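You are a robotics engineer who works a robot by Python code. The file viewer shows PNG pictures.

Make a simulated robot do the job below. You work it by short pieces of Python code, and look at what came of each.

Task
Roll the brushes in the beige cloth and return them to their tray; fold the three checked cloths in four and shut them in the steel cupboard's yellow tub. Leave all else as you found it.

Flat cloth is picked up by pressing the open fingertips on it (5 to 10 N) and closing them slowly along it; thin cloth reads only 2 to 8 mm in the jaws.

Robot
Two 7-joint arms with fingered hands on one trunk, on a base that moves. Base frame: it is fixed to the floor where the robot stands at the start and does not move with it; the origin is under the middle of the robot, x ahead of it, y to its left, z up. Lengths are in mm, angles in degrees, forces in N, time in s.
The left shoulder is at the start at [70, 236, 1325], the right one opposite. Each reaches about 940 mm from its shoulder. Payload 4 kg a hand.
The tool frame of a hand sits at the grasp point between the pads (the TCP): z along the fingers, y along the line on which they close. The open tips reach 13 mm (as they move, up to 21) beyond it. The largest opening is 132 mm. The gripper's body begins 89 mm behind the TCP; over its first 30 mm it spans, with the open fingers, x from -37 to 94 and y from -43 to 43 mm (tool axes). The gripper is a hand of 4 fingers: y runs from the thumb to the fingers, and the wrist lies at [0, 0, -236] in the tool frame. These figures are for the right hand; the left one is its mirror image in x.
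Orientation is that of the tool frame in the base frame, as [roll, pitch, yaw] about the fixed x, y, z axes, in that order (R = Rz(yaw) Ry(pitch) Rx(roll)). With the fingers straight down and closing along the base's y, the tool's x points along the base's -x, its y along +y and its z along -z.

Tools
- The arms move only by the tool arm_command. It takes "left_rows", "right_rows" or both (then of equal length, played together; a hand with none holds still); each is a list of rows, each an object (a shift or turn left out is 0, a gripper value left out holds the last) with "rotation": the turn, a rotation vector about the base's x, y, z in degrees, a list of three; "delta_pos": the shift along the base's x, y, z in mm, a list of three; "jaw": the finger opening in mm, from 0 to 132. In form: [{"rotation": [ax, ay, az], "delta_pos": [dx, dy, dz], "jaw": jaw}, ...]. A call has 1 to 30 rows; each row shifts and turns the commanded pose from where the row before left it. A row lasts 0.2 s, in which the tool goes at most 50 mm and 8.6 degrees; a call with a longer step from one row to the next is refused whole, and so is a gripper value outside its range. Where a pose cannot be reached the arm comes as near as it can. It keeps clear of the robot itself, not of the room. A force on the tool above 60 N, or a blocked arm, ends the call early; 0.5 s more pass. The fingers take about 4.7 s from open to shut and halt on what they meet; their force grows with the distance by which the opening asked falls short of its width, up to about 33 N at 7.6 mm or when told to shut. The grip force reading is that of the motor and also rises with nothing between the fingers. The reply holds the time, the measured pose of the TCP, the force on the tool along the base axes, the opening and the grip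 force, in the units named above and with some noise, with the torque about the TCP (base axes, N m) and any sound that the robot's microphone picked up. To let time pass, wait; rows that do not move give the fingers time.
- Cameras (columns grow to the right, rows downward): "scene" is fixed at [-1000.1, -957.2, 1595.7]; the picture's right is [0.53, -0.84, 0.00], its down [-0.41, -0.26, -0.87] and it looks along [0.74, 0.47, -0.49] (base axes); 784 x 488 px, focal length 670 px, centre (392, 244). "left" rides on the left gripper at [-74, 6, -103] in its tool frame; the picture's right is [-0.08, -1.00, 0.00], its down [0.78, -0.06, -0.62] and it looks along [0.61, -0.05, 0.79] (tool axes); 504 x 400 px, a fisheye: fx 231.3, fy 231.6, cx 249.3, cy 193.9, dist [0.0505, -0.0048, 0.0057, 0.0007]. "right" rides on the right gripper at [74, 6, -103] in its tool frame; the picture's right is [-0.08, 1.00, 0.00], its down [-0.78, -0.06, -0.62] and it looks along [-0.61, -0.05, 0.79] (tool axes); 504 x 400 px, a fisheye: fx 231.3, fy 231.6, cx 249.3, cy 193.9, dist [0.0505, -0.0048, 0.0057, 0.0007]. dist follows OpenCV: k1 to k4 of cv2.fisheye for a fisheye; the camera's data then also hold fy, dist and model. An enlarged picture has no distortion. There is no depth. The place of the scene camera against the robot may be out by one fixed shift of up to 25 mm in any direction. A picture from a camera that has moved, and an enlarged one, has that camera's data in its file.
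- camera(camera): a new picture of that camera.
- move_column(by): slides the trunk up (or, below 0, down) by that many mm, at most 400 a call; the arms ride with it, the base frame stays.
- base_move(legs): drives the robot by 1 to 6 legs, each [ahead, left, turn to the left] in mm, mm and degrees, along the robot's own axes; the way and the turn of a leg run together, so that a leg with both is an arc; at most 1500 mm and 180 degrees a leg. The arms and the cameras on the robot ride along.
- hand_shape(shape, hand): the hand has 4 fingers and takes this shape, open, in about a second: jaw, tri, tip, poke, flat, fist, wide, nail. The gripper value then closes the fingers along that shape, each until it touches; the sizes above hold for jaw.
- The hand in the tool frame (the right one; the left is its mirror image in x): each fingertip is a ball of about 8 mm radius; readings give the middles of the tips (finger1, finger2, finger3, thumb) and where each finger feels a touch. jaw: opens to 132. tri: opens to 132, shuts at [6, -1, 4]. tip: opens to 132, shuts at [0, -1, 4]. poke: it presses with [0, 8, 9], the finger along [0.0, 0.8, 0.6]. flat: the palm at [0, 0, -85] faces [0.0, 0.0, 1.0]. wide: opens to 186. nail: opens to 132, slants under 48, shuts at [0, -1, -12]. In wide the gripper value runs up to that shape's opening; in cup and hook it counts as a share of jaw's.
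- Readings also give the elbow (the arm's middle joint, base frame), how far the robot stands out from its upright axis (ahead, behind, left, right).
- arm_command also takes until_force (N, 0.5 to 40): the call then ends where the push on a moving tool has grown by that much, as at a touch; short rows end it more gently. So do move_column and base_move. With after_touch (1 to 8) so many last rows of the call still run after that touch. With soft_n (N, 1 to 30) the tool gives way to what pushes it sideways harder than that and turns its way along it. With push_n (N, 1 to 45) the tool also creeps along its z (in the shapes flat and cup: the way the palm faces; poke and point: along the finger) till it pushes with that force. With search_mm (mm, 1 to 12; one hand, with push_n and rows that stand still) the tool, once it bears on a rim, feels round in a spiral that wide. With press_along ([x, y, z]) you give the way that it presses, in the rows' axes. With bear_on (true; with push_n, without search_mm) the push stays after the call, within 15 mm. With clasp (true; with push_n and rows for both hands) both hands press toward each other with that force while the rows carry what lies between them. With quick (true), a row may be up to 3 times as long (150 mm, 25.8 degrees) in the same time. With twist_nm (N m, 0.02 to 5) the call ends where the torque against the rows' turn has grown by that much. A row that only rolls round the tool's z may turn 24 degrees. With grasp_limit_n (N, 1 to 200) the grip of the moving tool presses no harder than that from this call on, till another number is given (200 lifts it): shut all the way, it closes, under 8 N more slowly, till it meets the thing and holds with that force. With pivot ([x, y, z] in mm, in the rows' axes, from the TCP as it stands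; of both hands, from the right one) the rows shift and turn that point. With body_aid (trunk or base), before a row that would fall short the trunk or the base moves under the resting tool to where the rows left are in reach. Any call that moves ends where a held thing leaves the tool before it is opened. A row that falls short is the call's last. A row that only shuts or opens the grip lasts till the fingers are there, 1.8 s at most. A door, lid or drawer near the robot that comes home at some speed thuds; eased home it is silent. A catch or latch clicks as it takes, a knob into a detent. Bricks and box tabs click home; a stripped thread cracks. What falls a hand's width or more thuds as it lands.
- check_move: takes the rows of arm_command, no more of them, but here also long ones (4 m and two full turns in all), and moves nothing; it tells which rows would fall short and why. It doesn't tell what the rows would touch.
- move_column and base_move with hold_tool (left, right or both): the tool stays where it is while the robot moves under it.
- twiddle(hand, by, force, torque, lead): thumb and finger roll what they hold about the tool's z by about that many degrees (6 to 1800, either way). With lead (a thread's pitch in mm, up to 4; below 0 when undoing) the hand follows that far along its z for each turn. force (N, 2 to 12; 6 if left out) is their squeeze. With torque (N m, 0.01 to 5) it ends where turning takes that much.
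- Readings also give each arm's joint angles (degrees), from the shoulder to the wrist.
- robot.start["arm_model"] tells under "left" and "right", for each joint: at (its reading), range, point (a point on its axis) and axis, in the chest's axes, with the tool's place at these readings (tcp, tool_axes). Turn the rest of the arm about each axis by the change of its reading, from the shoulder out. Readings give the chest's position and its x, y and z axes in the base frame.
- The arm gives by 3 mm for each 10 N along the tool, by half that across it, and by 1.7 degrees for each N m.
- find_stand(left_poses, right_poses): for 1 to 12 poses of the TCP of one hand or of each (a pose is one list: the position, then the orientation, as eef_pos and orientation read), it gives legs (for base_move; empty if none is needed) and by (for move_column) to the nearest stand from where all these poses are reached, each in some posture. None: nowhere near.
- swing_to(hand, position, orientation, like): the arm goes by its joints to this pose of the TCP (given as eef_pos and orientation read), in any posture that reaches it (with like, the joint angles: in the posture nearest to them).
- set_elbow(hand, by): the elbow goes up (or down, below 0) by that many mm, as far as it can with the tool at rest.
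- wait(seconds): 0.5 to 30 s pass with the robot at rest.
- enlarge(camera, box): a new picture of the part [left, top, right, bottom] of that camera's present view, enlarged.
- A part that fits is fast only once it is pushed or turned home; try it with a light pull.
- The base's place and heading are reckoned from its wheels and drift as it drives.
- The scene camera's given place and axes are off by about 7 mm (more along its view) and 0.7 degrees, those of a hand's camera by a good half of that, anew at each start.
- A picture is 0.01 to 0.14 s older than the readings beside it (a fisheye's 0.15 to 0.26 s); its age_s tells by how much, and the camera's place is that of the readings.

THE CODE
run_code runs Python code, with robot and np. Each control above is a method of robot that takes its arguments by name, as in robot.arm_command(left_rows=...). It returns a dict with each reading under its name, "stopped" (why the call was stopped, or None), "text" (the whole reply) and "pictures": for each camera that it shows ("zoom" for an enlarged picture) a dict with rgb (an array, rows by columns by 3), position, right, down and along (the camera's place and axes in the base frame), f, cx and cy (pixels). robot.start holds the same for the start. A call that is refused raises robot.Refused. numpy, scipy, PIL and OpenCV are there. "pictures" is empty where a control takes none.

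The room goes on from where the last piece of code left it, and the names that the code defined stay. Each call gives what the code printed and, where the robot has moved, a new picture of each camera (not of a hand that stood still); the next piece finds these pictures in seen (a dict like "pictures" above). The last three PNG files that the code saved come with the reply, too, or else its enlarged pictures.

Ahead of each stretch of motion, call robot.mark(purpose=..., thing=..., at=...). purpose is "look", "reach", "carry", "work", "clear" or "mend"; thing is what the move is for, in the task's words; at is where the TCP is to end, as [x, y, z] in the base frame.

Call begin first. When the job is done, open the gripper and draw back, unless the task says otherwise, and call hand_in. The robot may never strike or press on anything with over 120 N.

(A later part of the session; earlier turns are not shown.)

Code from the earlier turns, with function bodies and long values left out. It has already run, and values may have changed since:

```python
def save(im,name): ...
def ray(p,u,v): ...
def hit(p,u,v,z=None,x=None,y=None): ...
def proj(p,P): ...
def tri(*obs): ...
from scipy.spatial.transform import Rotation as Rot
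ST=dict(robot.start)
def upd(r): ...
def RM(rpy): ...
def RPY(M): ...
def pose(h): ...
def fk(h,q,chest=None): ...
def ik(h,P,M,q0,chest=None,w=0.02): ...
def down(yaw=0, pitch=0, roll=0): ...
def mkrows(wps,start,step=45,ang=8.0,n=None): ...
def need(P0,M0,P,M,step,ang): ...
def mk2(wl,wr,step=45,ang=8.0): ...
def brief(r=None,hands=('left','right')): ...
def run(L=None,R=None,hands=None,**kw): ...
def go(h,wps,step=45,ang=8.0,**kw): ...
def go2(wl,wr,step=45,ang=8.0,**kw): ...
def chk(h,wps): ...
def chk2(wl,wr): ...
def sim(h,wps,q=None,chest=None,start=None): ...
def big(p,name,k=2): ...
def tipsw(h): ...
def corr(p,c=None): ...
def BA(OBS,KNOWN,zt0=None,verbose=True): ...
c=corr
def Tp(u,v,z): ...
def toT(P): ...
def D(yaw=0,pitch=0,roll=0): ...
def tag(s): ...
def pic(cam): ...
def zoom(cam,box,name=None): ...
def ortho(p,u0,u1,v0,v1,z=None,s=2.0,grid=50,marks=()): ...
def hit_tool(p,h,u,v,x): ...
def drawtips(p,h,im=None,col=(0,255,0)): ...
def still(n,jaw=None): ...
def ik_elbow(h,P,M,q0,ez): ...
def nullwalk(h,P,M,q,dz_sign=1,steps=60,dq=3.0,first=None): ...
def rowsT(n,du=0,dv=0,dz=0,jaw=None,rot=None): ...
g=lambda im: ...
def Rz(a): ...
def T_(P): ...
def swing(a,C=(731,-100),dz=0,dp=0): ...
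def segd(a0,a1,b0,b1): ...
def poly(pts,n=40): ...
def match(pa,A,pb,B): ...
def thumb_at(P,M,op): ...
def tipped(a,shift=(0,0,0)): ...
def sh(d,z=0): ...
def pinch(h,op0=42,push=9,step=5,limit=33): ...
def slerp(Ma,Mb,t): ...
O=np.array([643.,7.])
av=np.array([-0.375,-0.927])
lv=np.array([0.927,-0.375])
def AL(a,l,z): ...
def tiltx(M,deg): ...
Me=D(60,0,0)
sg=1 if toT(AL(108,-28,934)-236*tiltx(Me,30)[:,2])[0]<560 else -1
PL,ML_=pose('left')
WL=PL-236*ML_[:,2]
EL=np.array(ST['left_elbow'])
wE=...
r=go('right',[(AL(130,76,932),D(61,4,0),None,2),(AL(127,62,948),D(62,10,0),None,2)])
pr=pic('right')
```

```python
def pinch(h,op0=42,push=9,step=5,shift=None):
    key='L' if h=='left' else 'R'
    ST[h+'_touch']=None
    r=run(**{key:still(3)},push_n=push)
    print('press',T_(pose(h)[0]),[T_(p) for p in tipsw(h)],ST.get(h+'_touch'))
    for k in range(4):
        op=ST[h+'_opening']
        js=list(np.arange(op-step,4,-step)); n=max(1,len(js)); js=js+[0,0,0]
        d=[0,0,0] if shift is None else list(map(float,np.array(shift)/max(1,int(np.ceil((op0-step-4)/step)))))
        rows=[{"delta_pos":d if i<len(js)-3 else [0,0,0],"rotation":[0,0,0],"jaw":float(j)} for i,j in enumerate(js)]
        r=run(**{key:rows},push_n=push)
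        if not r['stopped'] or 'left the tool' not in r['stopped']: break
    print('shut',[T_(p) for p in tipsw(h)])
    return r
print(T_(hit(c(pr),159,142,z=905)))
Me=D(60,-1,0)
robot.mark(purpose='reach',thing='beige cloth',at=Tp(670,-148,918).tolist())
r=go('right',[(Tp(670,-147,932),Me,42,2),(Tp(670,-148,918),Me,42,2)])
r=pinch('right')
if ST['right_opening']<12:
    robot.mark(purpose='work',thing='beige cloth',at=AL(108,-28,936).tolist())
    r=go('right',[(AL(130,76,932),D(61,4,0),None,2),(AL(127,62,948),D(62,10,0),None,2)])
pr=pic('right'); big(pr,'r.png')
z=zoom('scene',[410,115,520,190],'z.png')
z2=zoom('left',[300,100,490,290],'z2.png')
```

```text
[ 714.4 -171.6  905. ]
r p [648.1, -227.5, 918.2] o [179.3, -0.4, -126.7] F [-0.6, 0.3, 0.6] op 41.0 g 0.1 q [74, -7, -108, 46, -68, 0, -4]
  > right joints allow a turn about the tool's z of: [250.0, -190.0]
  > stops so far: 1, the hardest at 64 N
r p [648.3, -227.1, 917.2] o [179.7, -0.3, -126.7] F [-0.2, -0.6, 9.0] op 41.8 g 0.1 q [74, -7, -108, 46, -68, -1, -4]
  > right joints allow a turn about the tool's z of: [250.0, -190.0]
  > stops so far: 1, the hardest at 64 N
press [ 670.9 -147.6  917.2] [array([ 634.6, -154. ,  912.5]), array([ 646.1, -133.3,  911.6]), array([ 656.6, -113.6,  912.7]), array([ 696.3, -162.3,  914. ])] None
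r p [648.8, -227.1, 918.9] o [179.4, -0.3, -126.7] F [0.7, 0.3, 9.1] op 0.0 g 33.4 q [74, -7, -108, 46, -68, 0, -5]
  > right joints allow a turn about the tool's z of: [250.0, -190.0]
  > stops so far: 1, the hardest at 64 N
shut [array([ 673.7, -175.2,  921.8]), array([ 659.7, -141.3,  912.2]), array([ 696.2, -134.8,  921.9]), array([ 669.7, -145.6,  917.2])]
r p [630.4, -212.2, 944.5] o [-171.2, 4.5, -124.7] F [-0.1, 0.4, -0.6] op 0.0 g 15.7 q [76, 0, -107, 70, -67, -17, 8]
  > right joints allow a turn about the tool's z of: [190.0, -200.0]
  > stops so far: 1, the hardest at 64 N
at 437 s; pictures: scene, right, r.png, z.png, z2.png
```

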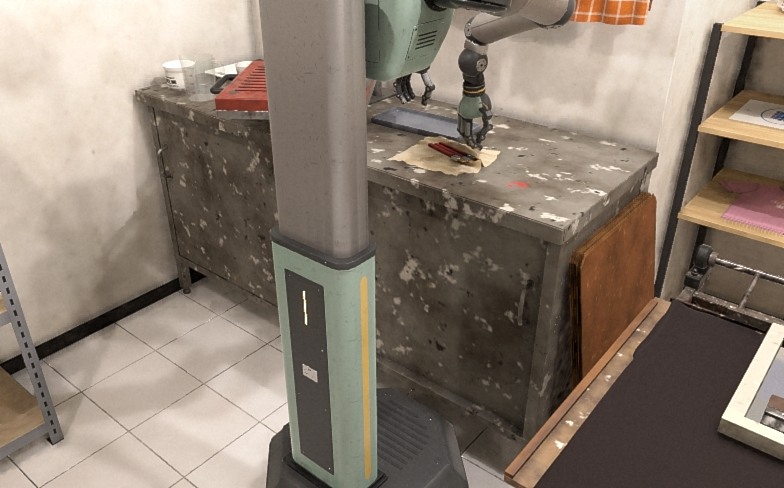

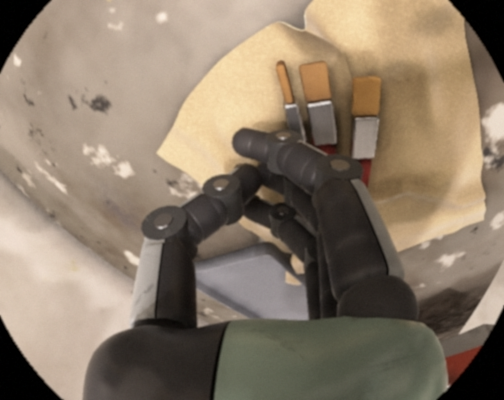

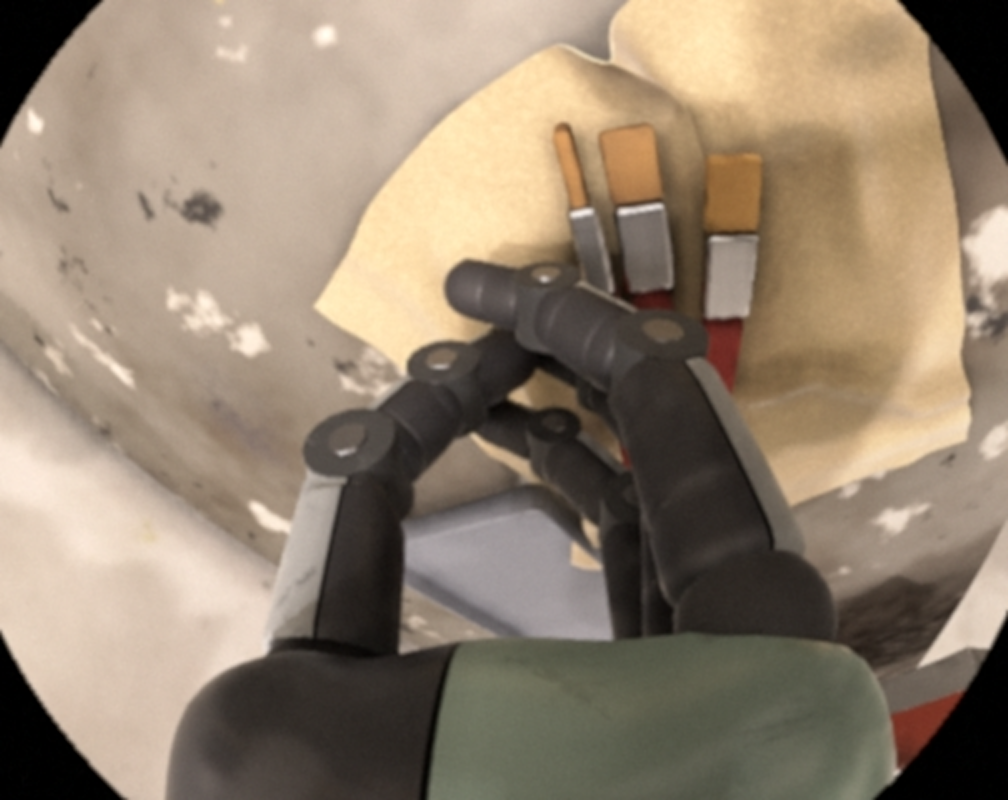

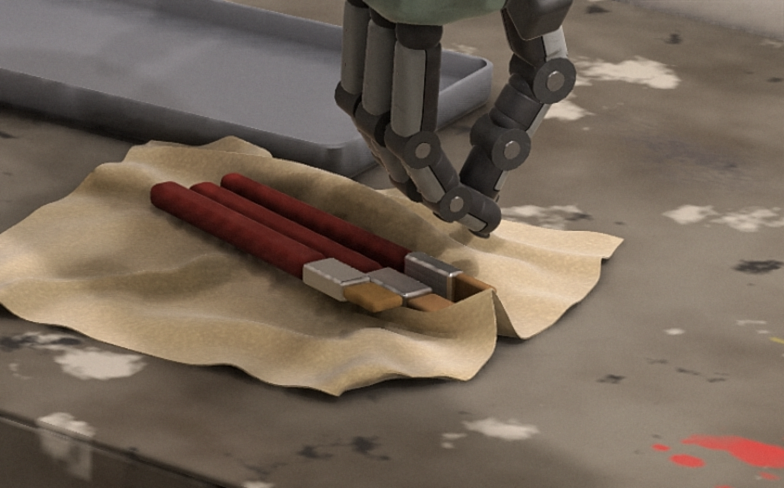

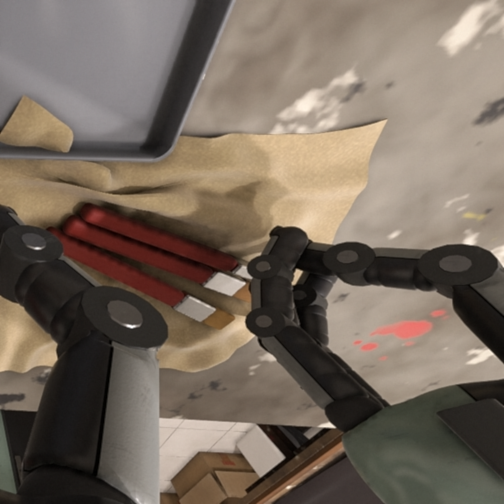

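```python
pl=pic('left'); pr=pic('right')
print('E',T_(hit(c(pr),158,152,z=906)),T_(hit(c(z2),387,121,z=906)),T_(tri((c(pr),158,152),(c(z2),387,121))[0]))
save(ortho(pl,560,780,-250,-10,z=905,s=3),'o.png')
def share(h,T0,F0):
    P,M=pose(h); dT=np.array(ST[h+'_torque'])-T0; dF=np.array(ST[h+'_wrist_force'])-F0
    N=-(dF@M[:,2]); tx=dT@M[:,0]; arm=(ST[h+'_opening']/2+8.5)/1000
    # force -N along tool z at y=+arm gives torque about x of -N*arm
    ff=(N-tx/arm)/2
    return round(N,1),'fingers',round(ff,1),'thumb',round(N-ff,1)
```

```text
E [ 721.2 -166.3  906. ] [ 725.2 -166.8  906. ] [ 724.2 -166.6  904.8]
at 437 s; pictures: o.png
```

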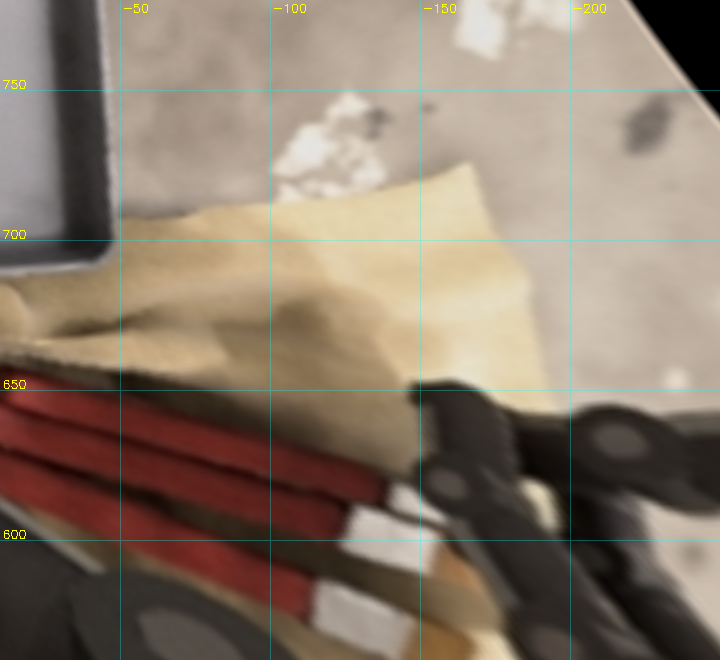

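```python
Me=D(78,-1.5,0)
robot.mark(purpose='reach',thing='beige cloth',at=Tp(670,-148,918).tolist())
r=go('right',[(Tp(664,-143,942),D(72,3,0),48,4),(Tp(670,-148,930),Me,48,4),(Tp(670,-148,922),Me,48,2)])
r=upd(robot.wait(seconds=0.5)); T0=np.array(ST['right_torque']); F0=np.array(ST['right_wrist_force'])
ST['right_touch']=None
r=run(R=still(4),push_n=12)
print(share('right',T0,F0),[T_(p) for p in tipsw('right')],ST['right_touch'])
pr=pic('right'); big(pr,'r.png')
```

```text
r p [647.8, -226.6, 921.6] o [178.4, 0.0, -108.9] F [-0.2, 0.5, -0.1] op 47.8 g 0.1 q [76, -7, -112, 47, -66, 4, -20]
  > right joints allow a turn about the tool's z of: [260.0, -180.0]
  > stops so far: 1, the hardest at 64 N
r p [649.2, -226.2, 917.0] o [179.1, 0.1, -109.0] F [-0.7, -1.2, 11.5] op 47.8 g 0.0 q [75, -8, -112, 46, -66, 3, -21]
  > right joints allow a turn about the tool's z of: [270.0, -180.0]
  > stops so far: 1, the hardest at 64 N
(np.float64(11.5), 'fingers', np.float64(0.9), 'thumb', np.float64(10.6)) [array([ 636. , -162.7,  912.3]), array([ 641.2, -139.5,  913. ]), array([ 645.4, -117.4,  912.9]), array([ 704.9, -153.4,  913.3])] [None, None, None, [0.0, -37.1, 14.1]]
at 441 s; pictures: scene, right, r.png
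```

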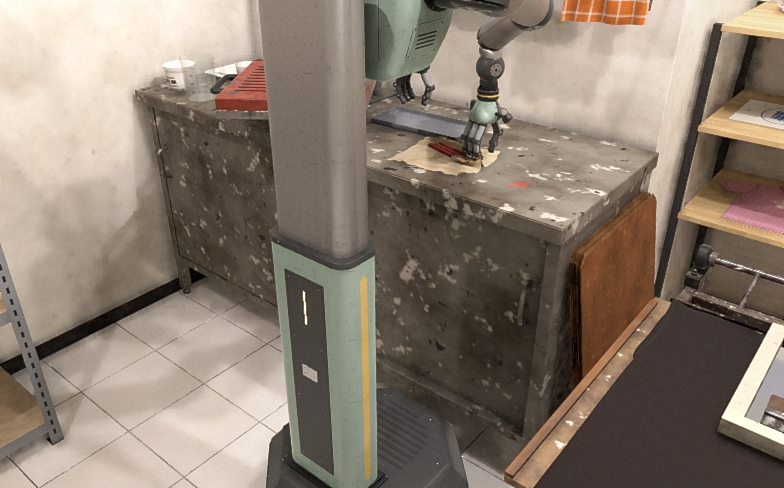

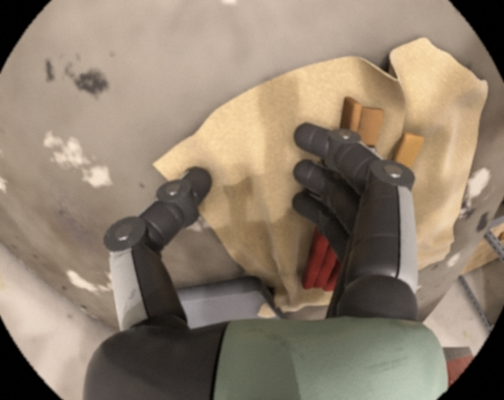

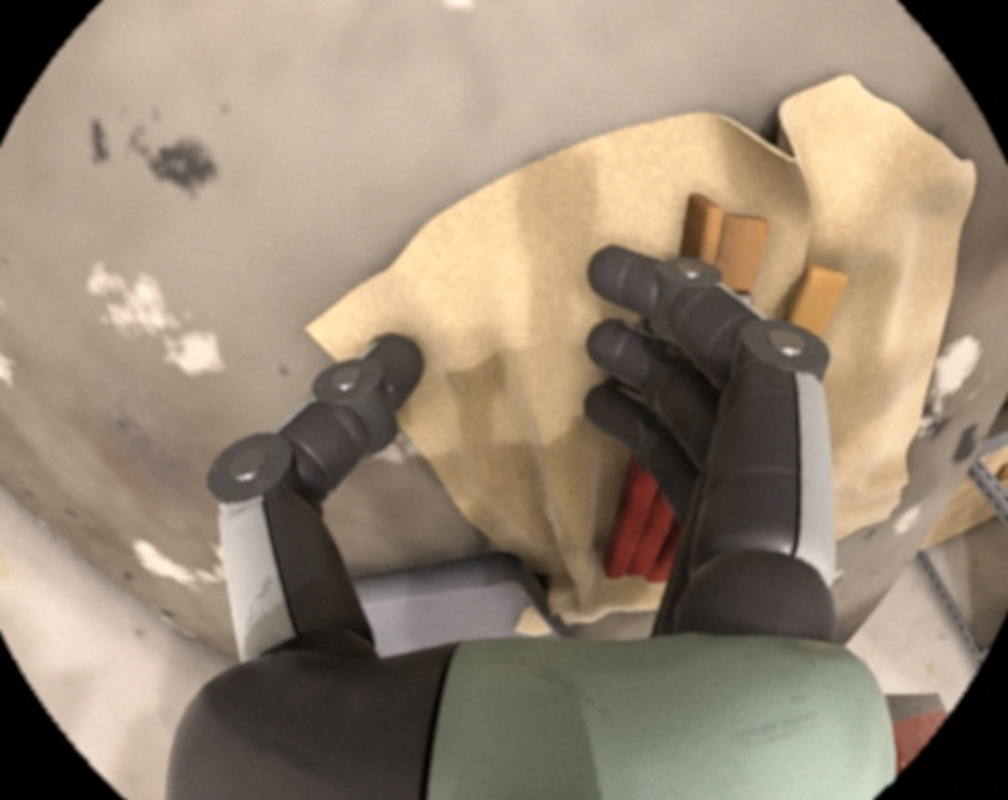

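```python
P,M=pose('right')
rv=(M[:,0]*1.2)
# +x rotation (tool) moves +y side toward +z (down)
r=run(R=[{"delta_pos":[0,0,-0.6],"rotation":list(map(float,rv))}]+still(3),push_n=12)
print(share('right',T0,F0),[T_(p) for p in tipsw('right')],ST['right_touch'])
rows=[{"delta_pos":[0,0,0],"rotation":[0,0,0],"jaw":float(j)} for j in (44,41,38,35,32,29,26,23,20)]
r=run(R=rows,push_n=12)
print(share('right',T0,F0),[T_(p) for p in tipsw('right')],ST['right_touch'])
pr=pic('right'); big(pr,'r.png')
z=zoom('scene',[440,125,510,175],'z.png')
```

```text
r p [648.5, -226.1, 917.0] o [179.7, 0.0, -109.0] F [-0.9, -0.5, 12.9] op 47.8 g 0.1 q [75, -8, -112, 47, -66, 2, -20]
  > right joints allow a turn about the tool's z of: [270.0, -180.0]
  > stops so far: 1, the hardest at 64 N
(np.float64(12.9), 'fingers', np.float64(4.1), 'thumb', np.float64(8.8)) [array([ 635.4, -162.7,  912. ]), array([ 640.5, -139.5,  912.7]), array([ 645.5, -117.6,  911.9]), array([ 704.6, -153.3,  912.7])] [None, None, None, [-1.7, -38.1, 13.7]]
r p [646.6, -224.8, 915.1] o [179.2, 0.0, -108.8] F [-2.0, 0.9, 10.6] op 16.0 g 4.4 q [75, -8, -112, 46, -66, 3, -20]
  > right joints allow a turn about the tool's z of: [270.0, -180.0]
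  > stops so far: 1, the hardest at 64 N
(np.float64(10.6), 'fingers', np.float64(9.9), 'thumb', np.float64(0.7)) [array([ 652. , -164.9,  912.4]), array([ 656.4, -143.2,  912.2]), array([ 659. , -120.3,  912.6]), array([ 677.5, -147.7,  915. ])] [None, None, None, [-1.7, -38.1, 13.7]]
at 446 s; pictures: scene, right, r.png, z.png
```

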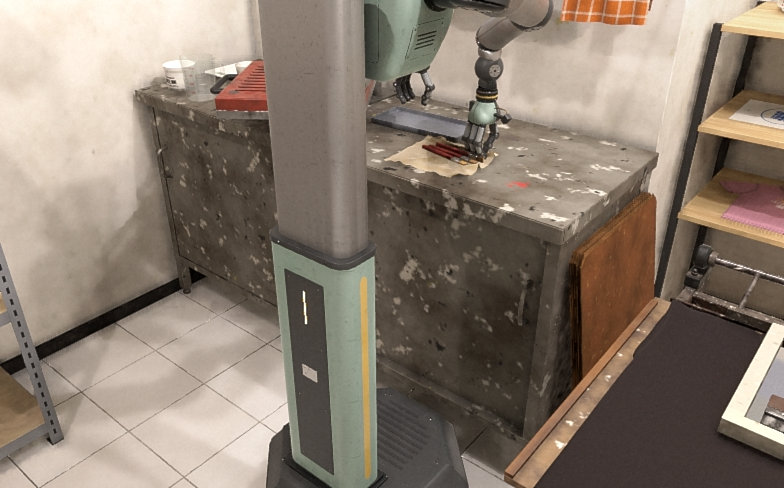

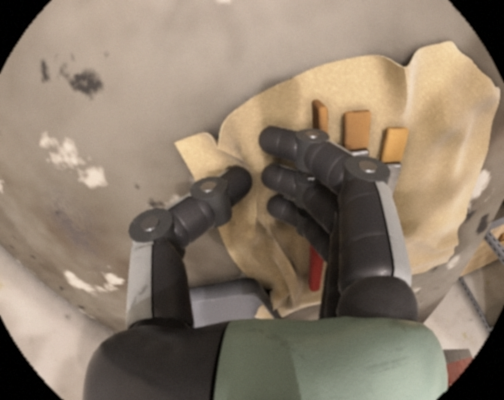

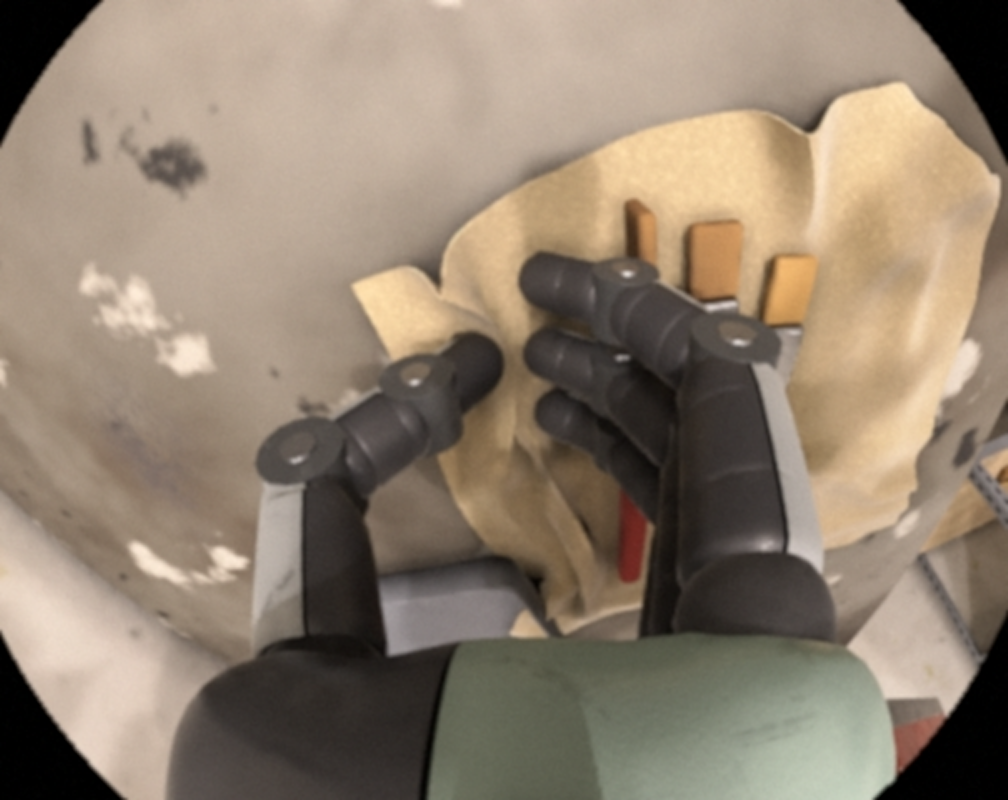

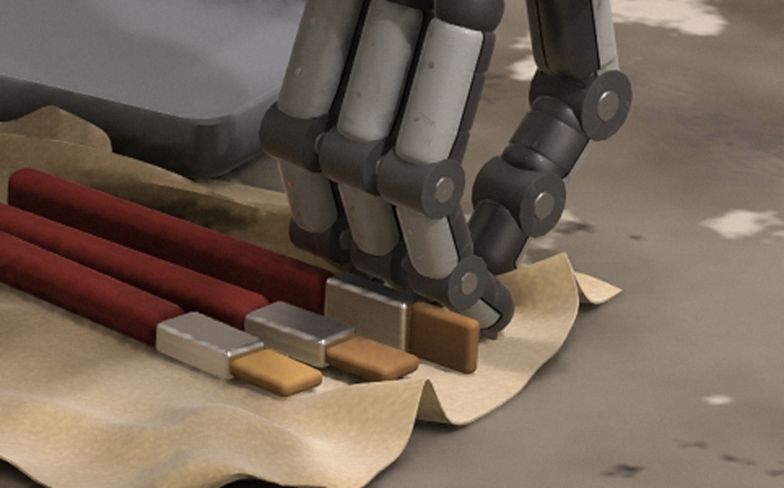

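```python
z1=zoom('right',[190,110,320,240],'z1.png')
z2=zoom('left',[340,110,480,250],'z2.png')
```

```text
at 446 s; pictures: z1.png, z2.png
```

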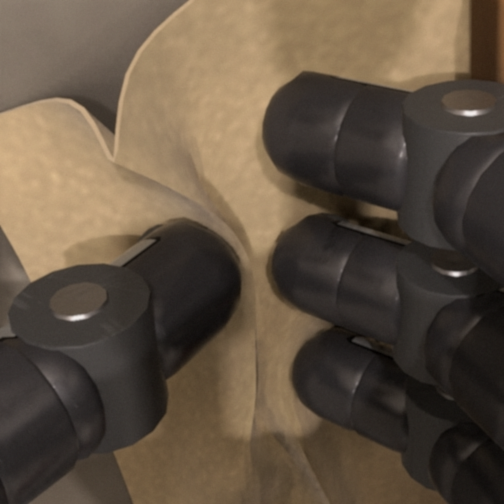

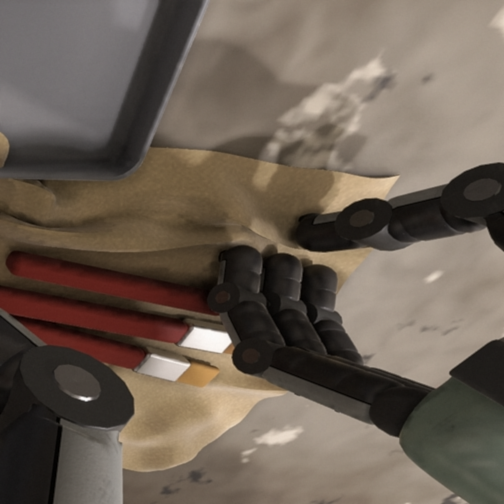

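```python
rows=[{"delta_pos":[0,0,0],"rotation":[0,0,0],"jaw":float(j)} for j in (13,10,6,0,0,0)]
r=run(R=rows,push_n=12)
if r['stopped']: r=run(R=still(4,0),push_n=12)
print([T_(p) for p in tipsw('right')])
P,M=pose('right')
robot.mark(purpose='work',thing='beige cloth',at=AL(108,-28,936).tolist())
r=go('right',[(P+Tp(-2,1,12),M,None,2),(P+Tp(-10,4,30),D(76,8,0),None,2)])
print([T_(p) for p in tipsw('right')])
pr=pic('right'); big(pr,'r.png')
z=zoom('scene',[410,115,520,190],'z.png')
z2=zoom('left',[300,100,490,290],'z2.png')
```

```text
r p [649.2, -225.5, 915.4] o [179.5, 0.0, -108.9] F [1.8, -0.3, 14.1] op 2.0 g 33.1 q [75, -8, -112, 46, -66, 3, -20]
  > right joints allow a turn about the tool's z of: [270.0, -180.0]
  > stops so far: 1, the hardest at 64 N
[array([ 672.8, -170.3,  918.1]), array([ 660. , -142.4,  911.3]), array([ 679.4, -123.8,  917. ]), array([ 668.5, -145.1,  920.1])]
STOPPED: stopped in row 2 (right hand): the held thing left the tool; the commanded pose is now the measured one
r p [645.7, -225.8, 919.0] o [179.4, -0.1, -108.9] F [0.1, 0.0, 0.0] op 0.0 g 33.1 q [75, -7, -111, 49, -66, 2, -19]
  > right joints allow a turn about the tool's z of: [260.0, -180.0]
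  > stops so far: 1, the hardest at 64 N
  > stopped in row 2 (right hand): the held thing left the tool; the commanded pose is now the measured one
[array([ 670.7, -171.7,  921. ]), array([ 653.6, -143.5,  913.2]), array([ 680.4, -124.9,  921. ]), array([ 662.2, -145.2,  923.2])]
at 448 s; pictures: scene, right, r.png, z.png, z2.png
```

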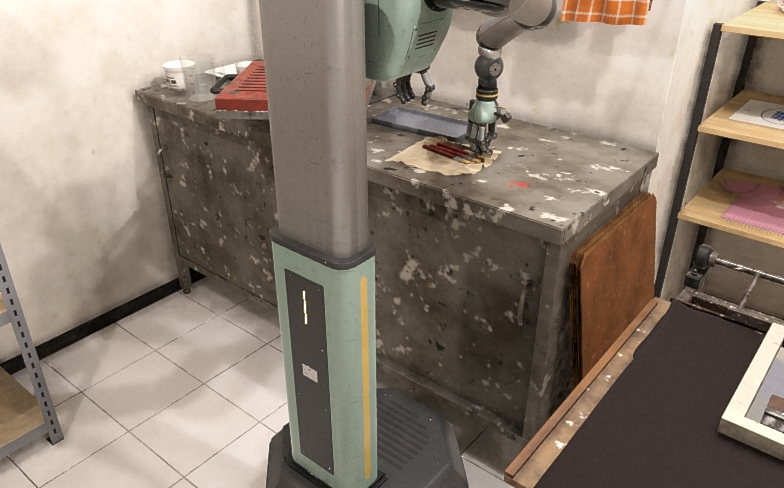

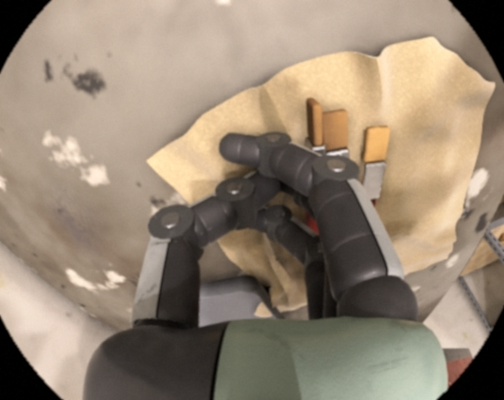

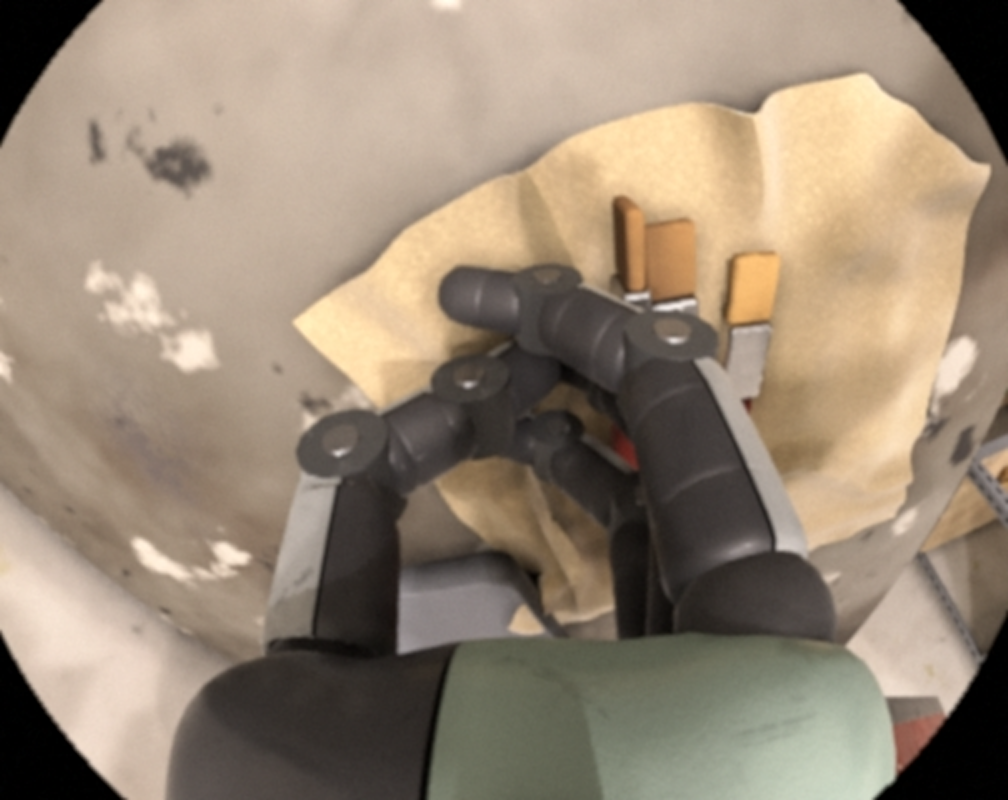

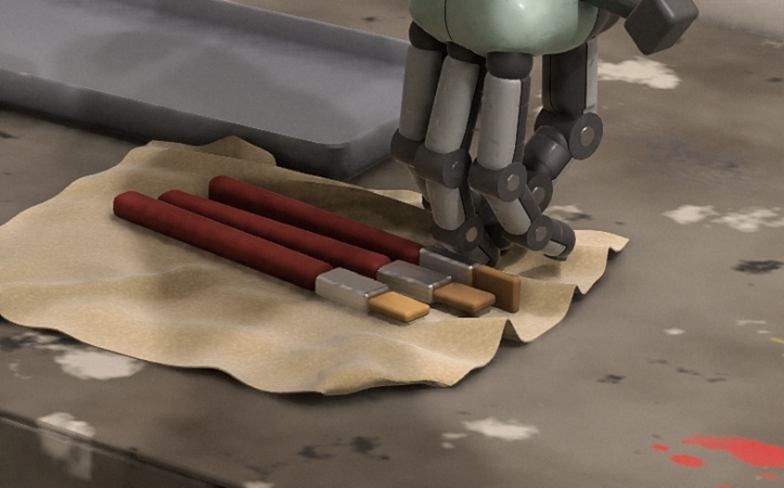

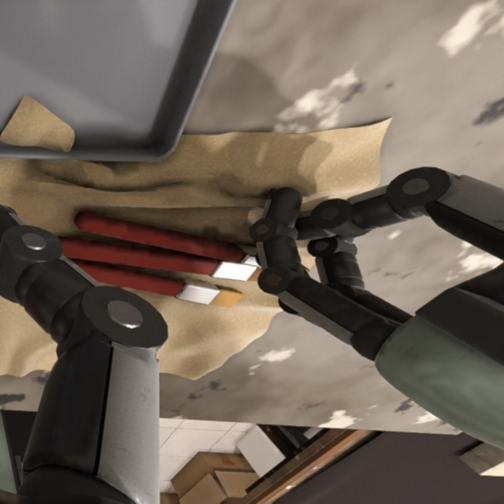

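```python
Me=D(78,-0.5,0)
robot.mark(purpose='mend',thing='beige cloth',at=Tp(672,-148,918).tolist())
r=go('right',[(Tp(668,-146,934),Me,46,3),(Tp(672,-148,934),Me,46,6)])
pr=pic('right'); pl=pic('left')
save(ortho(pr,540,760,-250,20,z=906,s=3,marks=[T_(p) for p in tipsw('right')]),'o.png')
save(ortho(pl,540,760,-250,60,z=908,s=3,marks=[T_(p) for p in tipsw('right')]),'o2.png')
print([T_(p) for p in tipsw('right')])
```

```text
r p [648.9, -227.6, 934.5] o [179.4, -0.1, -108.9] F [-0.2, 0.4, -0.1] op 46.0 g 0.1 q [77, -6, -110, 51, -67, 2, -19]
  > right joints allow a turn about the tool's z of: [250.0, -180.0]
  > stops so far: 1, the hardest at 64 N
[array([ 636.7, -164. ,  929.8]), array([ 640.9, -141.5,  929.5]), array([ 646.8, -119.1,  929.6]), array([ 703.1, -154.5,  931.6])]
at 450 s; pictures: scene, right, o.png, o2.png
```

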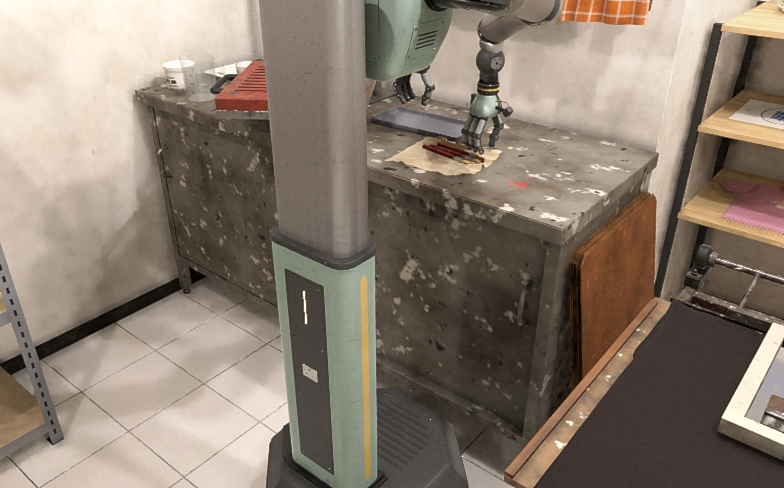

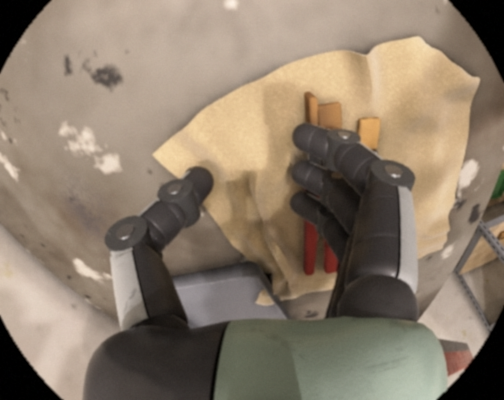

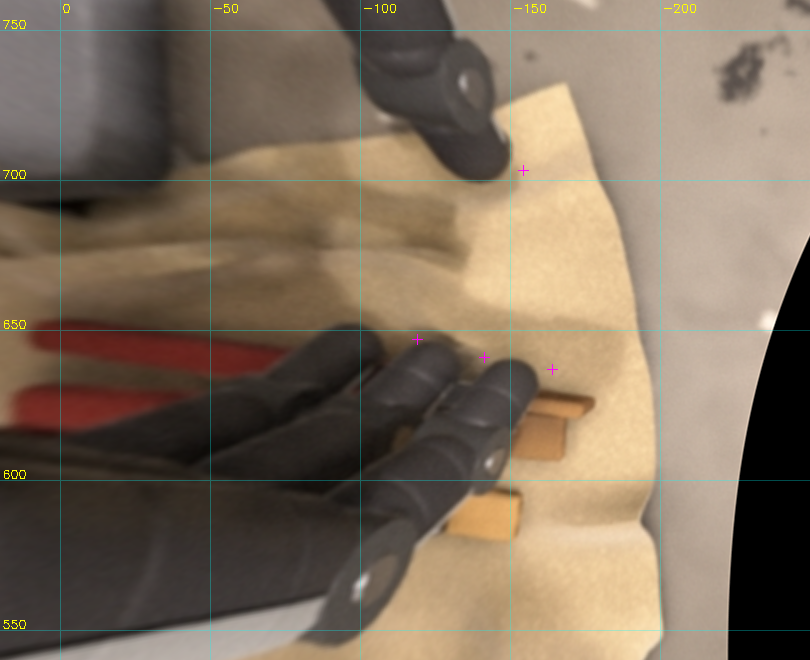

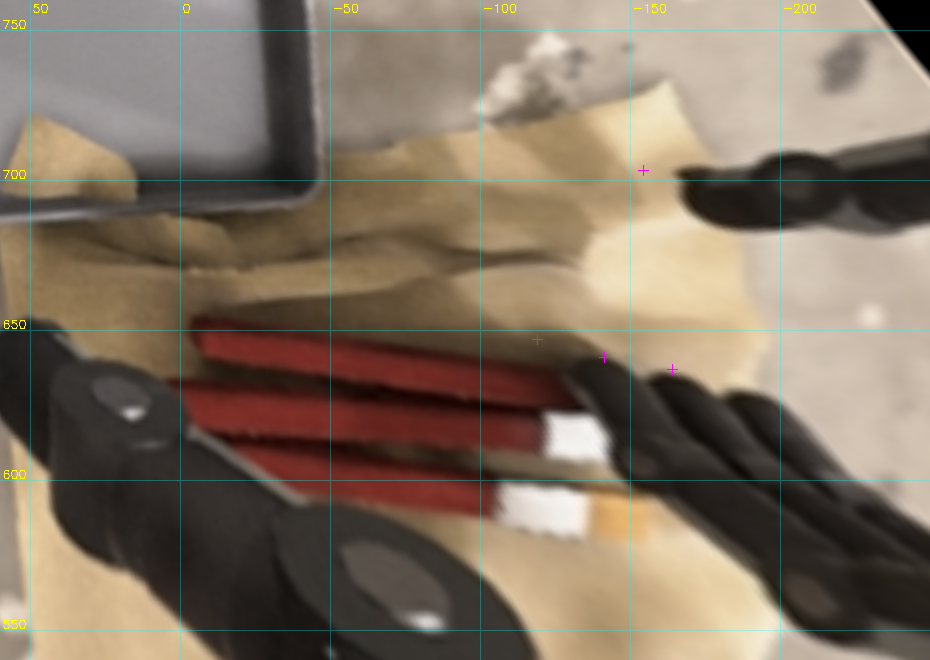

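```python
Me=D(84,-0.7,0)
r=go('right',[(Tp(681,-149,930),Me,46,2),(Tp(680,-149,922),Me,46,2)])
T0=np.array(ST['right_torque']); F0=np.array(ST['right_wrist_force'])
ST['right_touch']=None
r=run(R=still(4),push_n=10)
print(share('right',T0,F0),[T_(p) for p in tipsw('right')],ST['right_touch'])
pr=pic('right'); big(pr,'r0.png')
```

```text
r p [657.6, -230.2, 921.7] o [179.6, 0.1, -103.0] F [-0.4, 0.2, -0.2] op 46.0 g 0.1 q [76, -8, -113, 46, -65, 4, -26]
  > right joints allow a turn about the tool's z of: [280.0, -170.0]
  > stops so far: 1, the hardest at 64 N
r p [658.3, -229.6, 917.1] o [179.9, 0.2, -103.1] F [-1.5, -0.6, 10.6] op 45.8 g 0.1 q [75, -9, -114, 44, -65, 5, -27]
  > right joints allow a turn about the tool's z of: [280.0, -170.0]
  > stops so far: 1, the hardest at 64 N
(np.float64(10.8), 'fingers', np.float64(3.0), 'thumb', np.float64(7.8)) [array([ 648.1, -168.3,  912. ]), array([ 650. , -145.5,  911.9]), array([ 652.8, -123.2,  911.9]), array([ 712.1, -151.7,  913.7])] None
at 452 s; pictures: scene, right, r0.png
```

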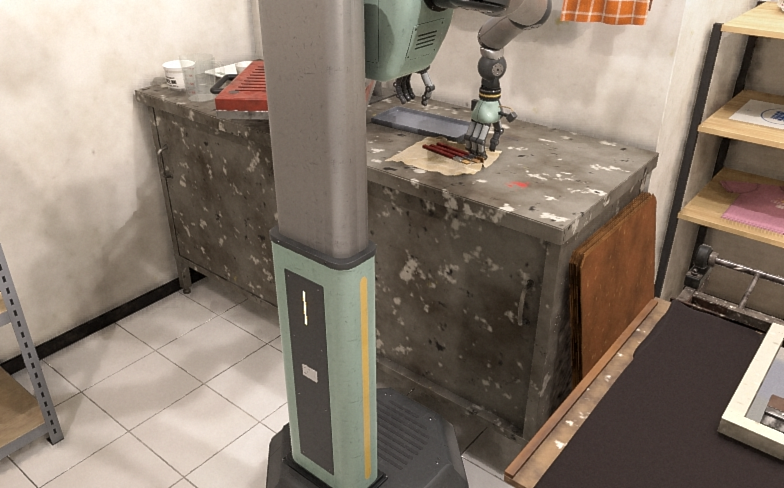

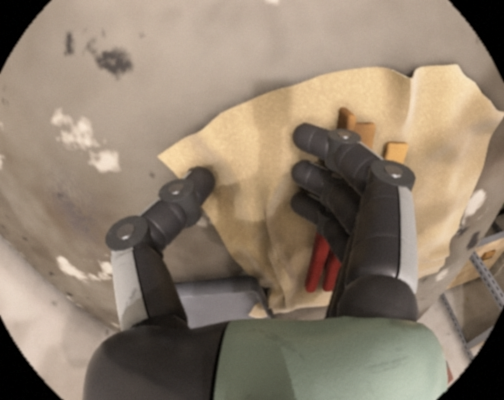

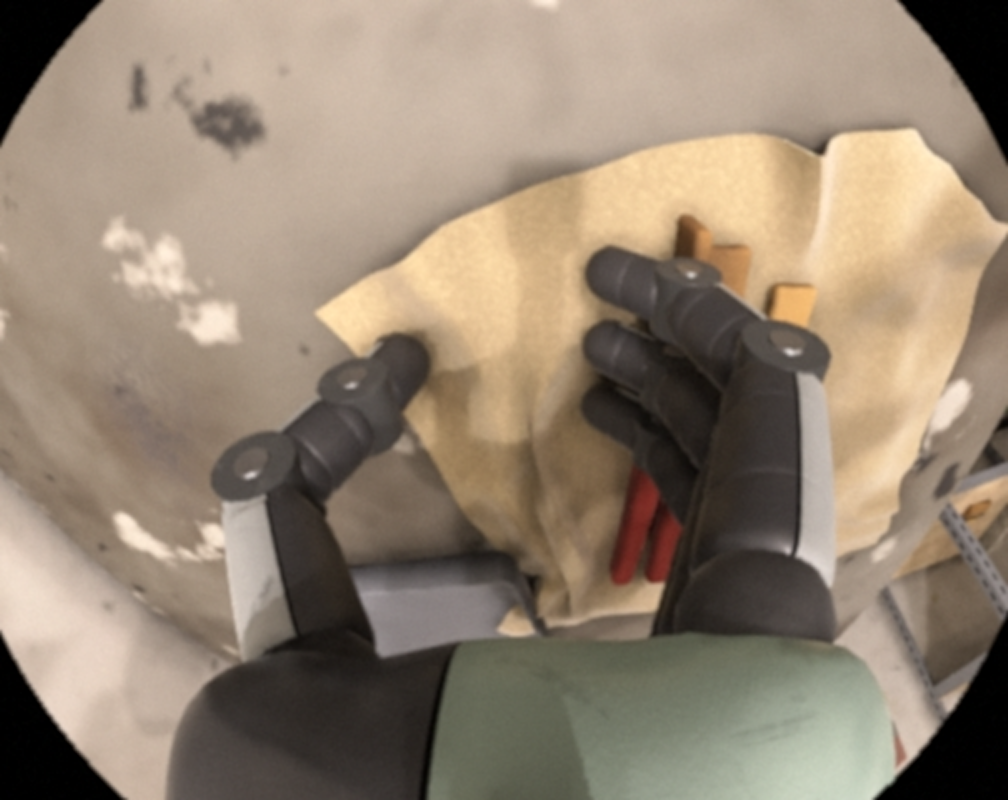

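```python
P,M=pose('right')
rv=list(map(float,-M[:,0]*0.35))
rows=[{"delta_pos":[0,0,0],"rotation":rv,"jaw":float(j)} for j in (43,40,37,34,31,28,25,22)]
r=run(R=rows,push_n=10)
print(share('right',T0,F0),[T_(p) for p in tipsw('right')],ST['right_touch'])
z1=zoom('right',[160,100,330,270],'z1.png')
z=zoom('scene',[450,130,510,170],'z.png')
z2=zoom('left',[340,110,480,250],'z2.png')
```

```text
r p [659.9, -229.0, 915.5] o [177.2, 0.1, -103.1] F [0.6, 0.4, 9.8] op 21.0 g 4.1 q [75, -12, -115, 36, -66, 10, -31]
  > right joints allow a turn about the tool's z of: [280.0, -170.0]
  > stops so far: 1, the hardest at 64 N
(np.float64(10.0), 'fingers', np.float64(4.6), 'thumb', np.float64(5.5)) [array([ 663.3, -169.2,  913.1]), array([ 666.6, -145.9,  912.2]), array([ 667.7, -123. ,  912. ]), array([ 696.7, -149.1,  914.3])] None
at 455 s; pictures: scene, right, z1.png, z.png, z2.png
```

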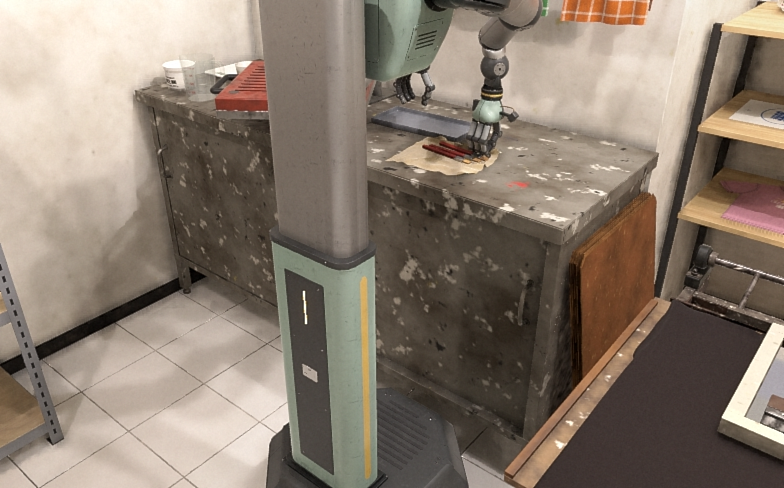

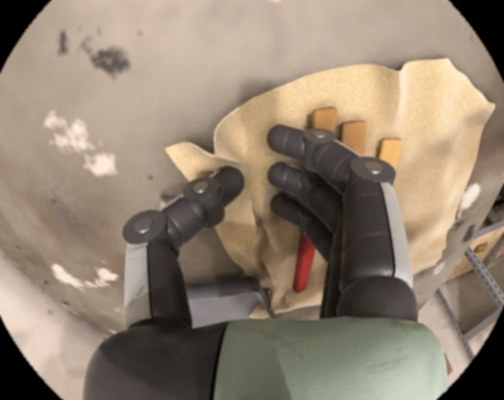

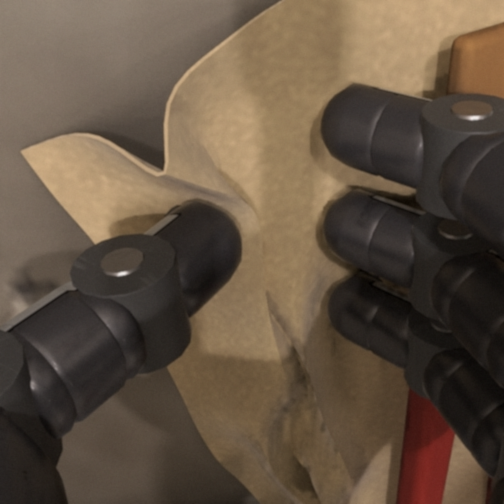

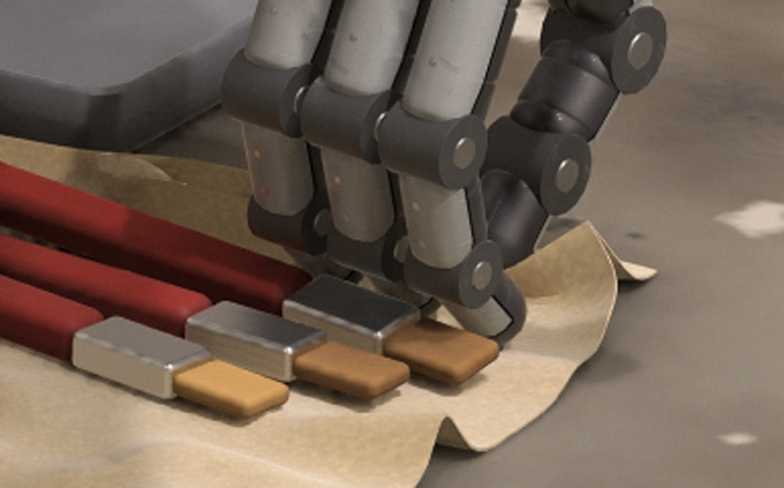

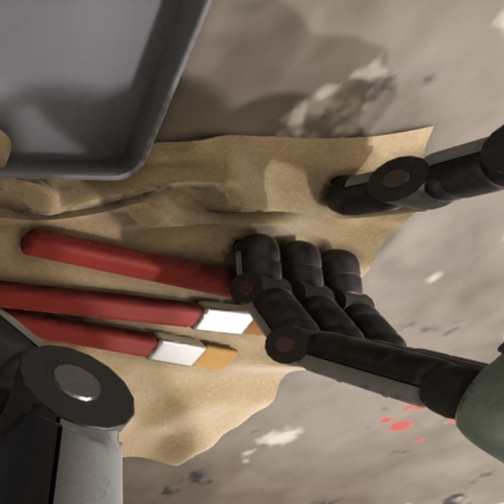

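```python
rows=[{"delta_pos":[0,0,0],"rotation":[0,0,0],"jaw":float(j)} for j in (19,16,13,10)]
r=run(R=rows,push_n=10)
print([T_(p) for p in tipsw('right')],ST['right_touch'])
z1=zoom('right',[160,100,330,270],'z1.png')
rows=[{"delta_pos":[0,0,0],"rotation":[0,0,0],"jaw":4.0}]*3
r=run(R=rows,push_n=6)
print([T_(p) for p in tipsw('right')],ST['right_touch'])
z1=zoom('right',[160,100,330,270],'z2.png')
z=zoom('scene',[450,130,510,170],'z.png')
```

```text
r p [658.9, -228.8, 915.4] o [176.8, 0.1, -103.0] F [-1.1, 0.0, 12.6] op 7.8 g 3.3 q [74, -12, -116, 35, -66, 11, -31]
  > right joints allow a turn about the tool's z of: [280.0, -170.0]
  > stops so far: 1, the hardest at 64 N
[array([ 670.8, -169.6,  912. ]), array([ 671.1, -147. ,  912. ]), array([ 675.3, -124.6,  912. ]), array([ 687.4, -148.6,  915.2])] None
r p [658.5, -228.7, 915.9] o [176.8, 0.1, -103.0] F [-0.8, 0.6, 5.8] op 3.5 g 2.5 q [75, -12, -115, 36, -66, 11, -31]
  > right joints allow a turn about the tool's z of: [280.0, -170.0]
  > stops so far: 1, the hardest at 64 N
[array([ 671.9, -169.6,  912. ]), array([ 671.5, -147.2,  912.7]), array([ 676.4, -124.3,  911.9]), array([ 685.8, -148.2,  914.8])] None
at 459 s; pictures: scene, right, z1.png, z2.png, z.png
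```

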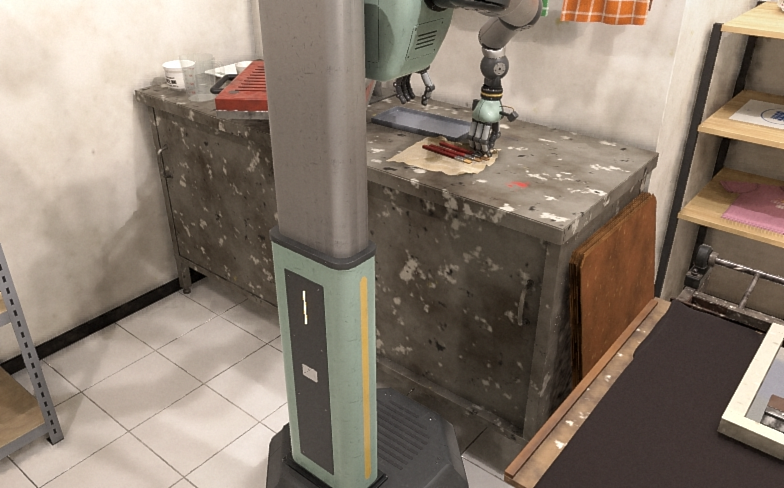

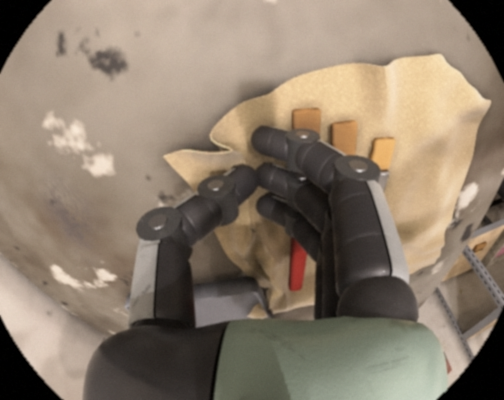

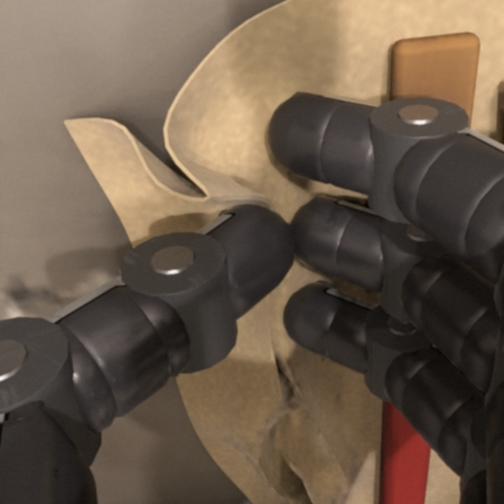

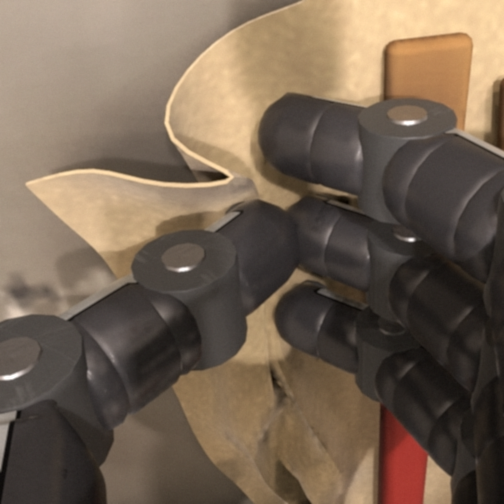

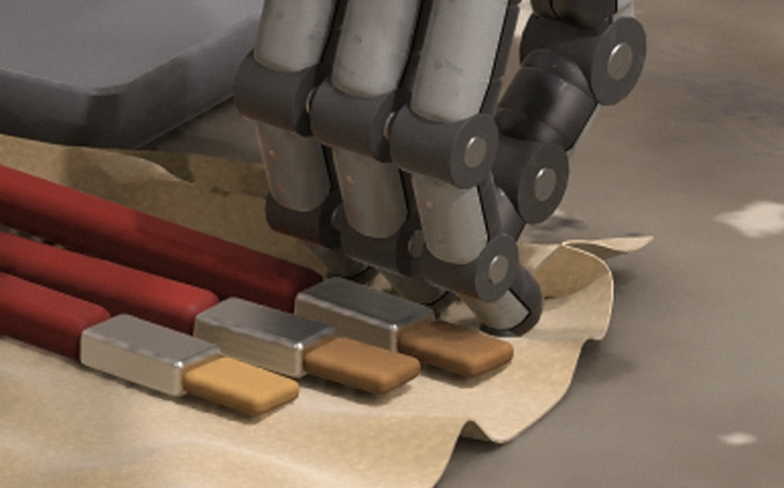

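```python
ML90=D(92,2,0); MR90=D(88,0,0)
wl=[(Tp(680,100,1005),D(8,5,0),50,2),(Tp(610,50,990),D(55,5,0),50,6),(Tp(545,8,950),ML90,50,5)]
wr=[(Tp(678,-148,945),D(84,-2,0),30,2),(Tp(610,-145,965),D(86,0,0),50,6),(Tp(548,-138,950),MR90,50,5)]
r=chk2(wl+[(Tp(545,8,917),D(92,0,0),50),(Tp(600,8,990),D(92,3,0),0),(Tp(690,8,945),D(92,0,0),0)],wr+[(Tp(548,-138,917),MR90,50),(Tp(600,-138,990),MR90,0),(Tp(680,-138,945),MR90,0)])
q=sim('left',wl)
```

```text
every row is in reach
left fingertips at the last pose, as now bent (base frame): [[660.0, -50.0, 940.0], [658.0, -73.0, 940.0], [656.0, -96.0, 939.0], [718.0, -78.0, 941.0]]
right fingertips at the last pose, as now bent (base frame): [[645.0, -240.0, 938.0], [649.0, -218.0, 938.0], [653.0, -195.0, 939.0], [664.0, -220.0, 942.0]]
left [ 687.   18. 1005.] [  19.   -0.    9.   95.   -8. -108.   98.] 0.0 0.0 elbow [ 325.   18. 1128.]
left [612. -24. 990.] [   7.    3.   -5.  108.    9. -110.  141.] 0.0 0.0 elbow [ 258.   40. 1106.]
left [542. -58. 950.] [   2.   13.  -25.  111.   39. -109.  170.] 0.1 0.0 elbow [ 233.   95. 1107.]
at 459 s; pictures: scene
```

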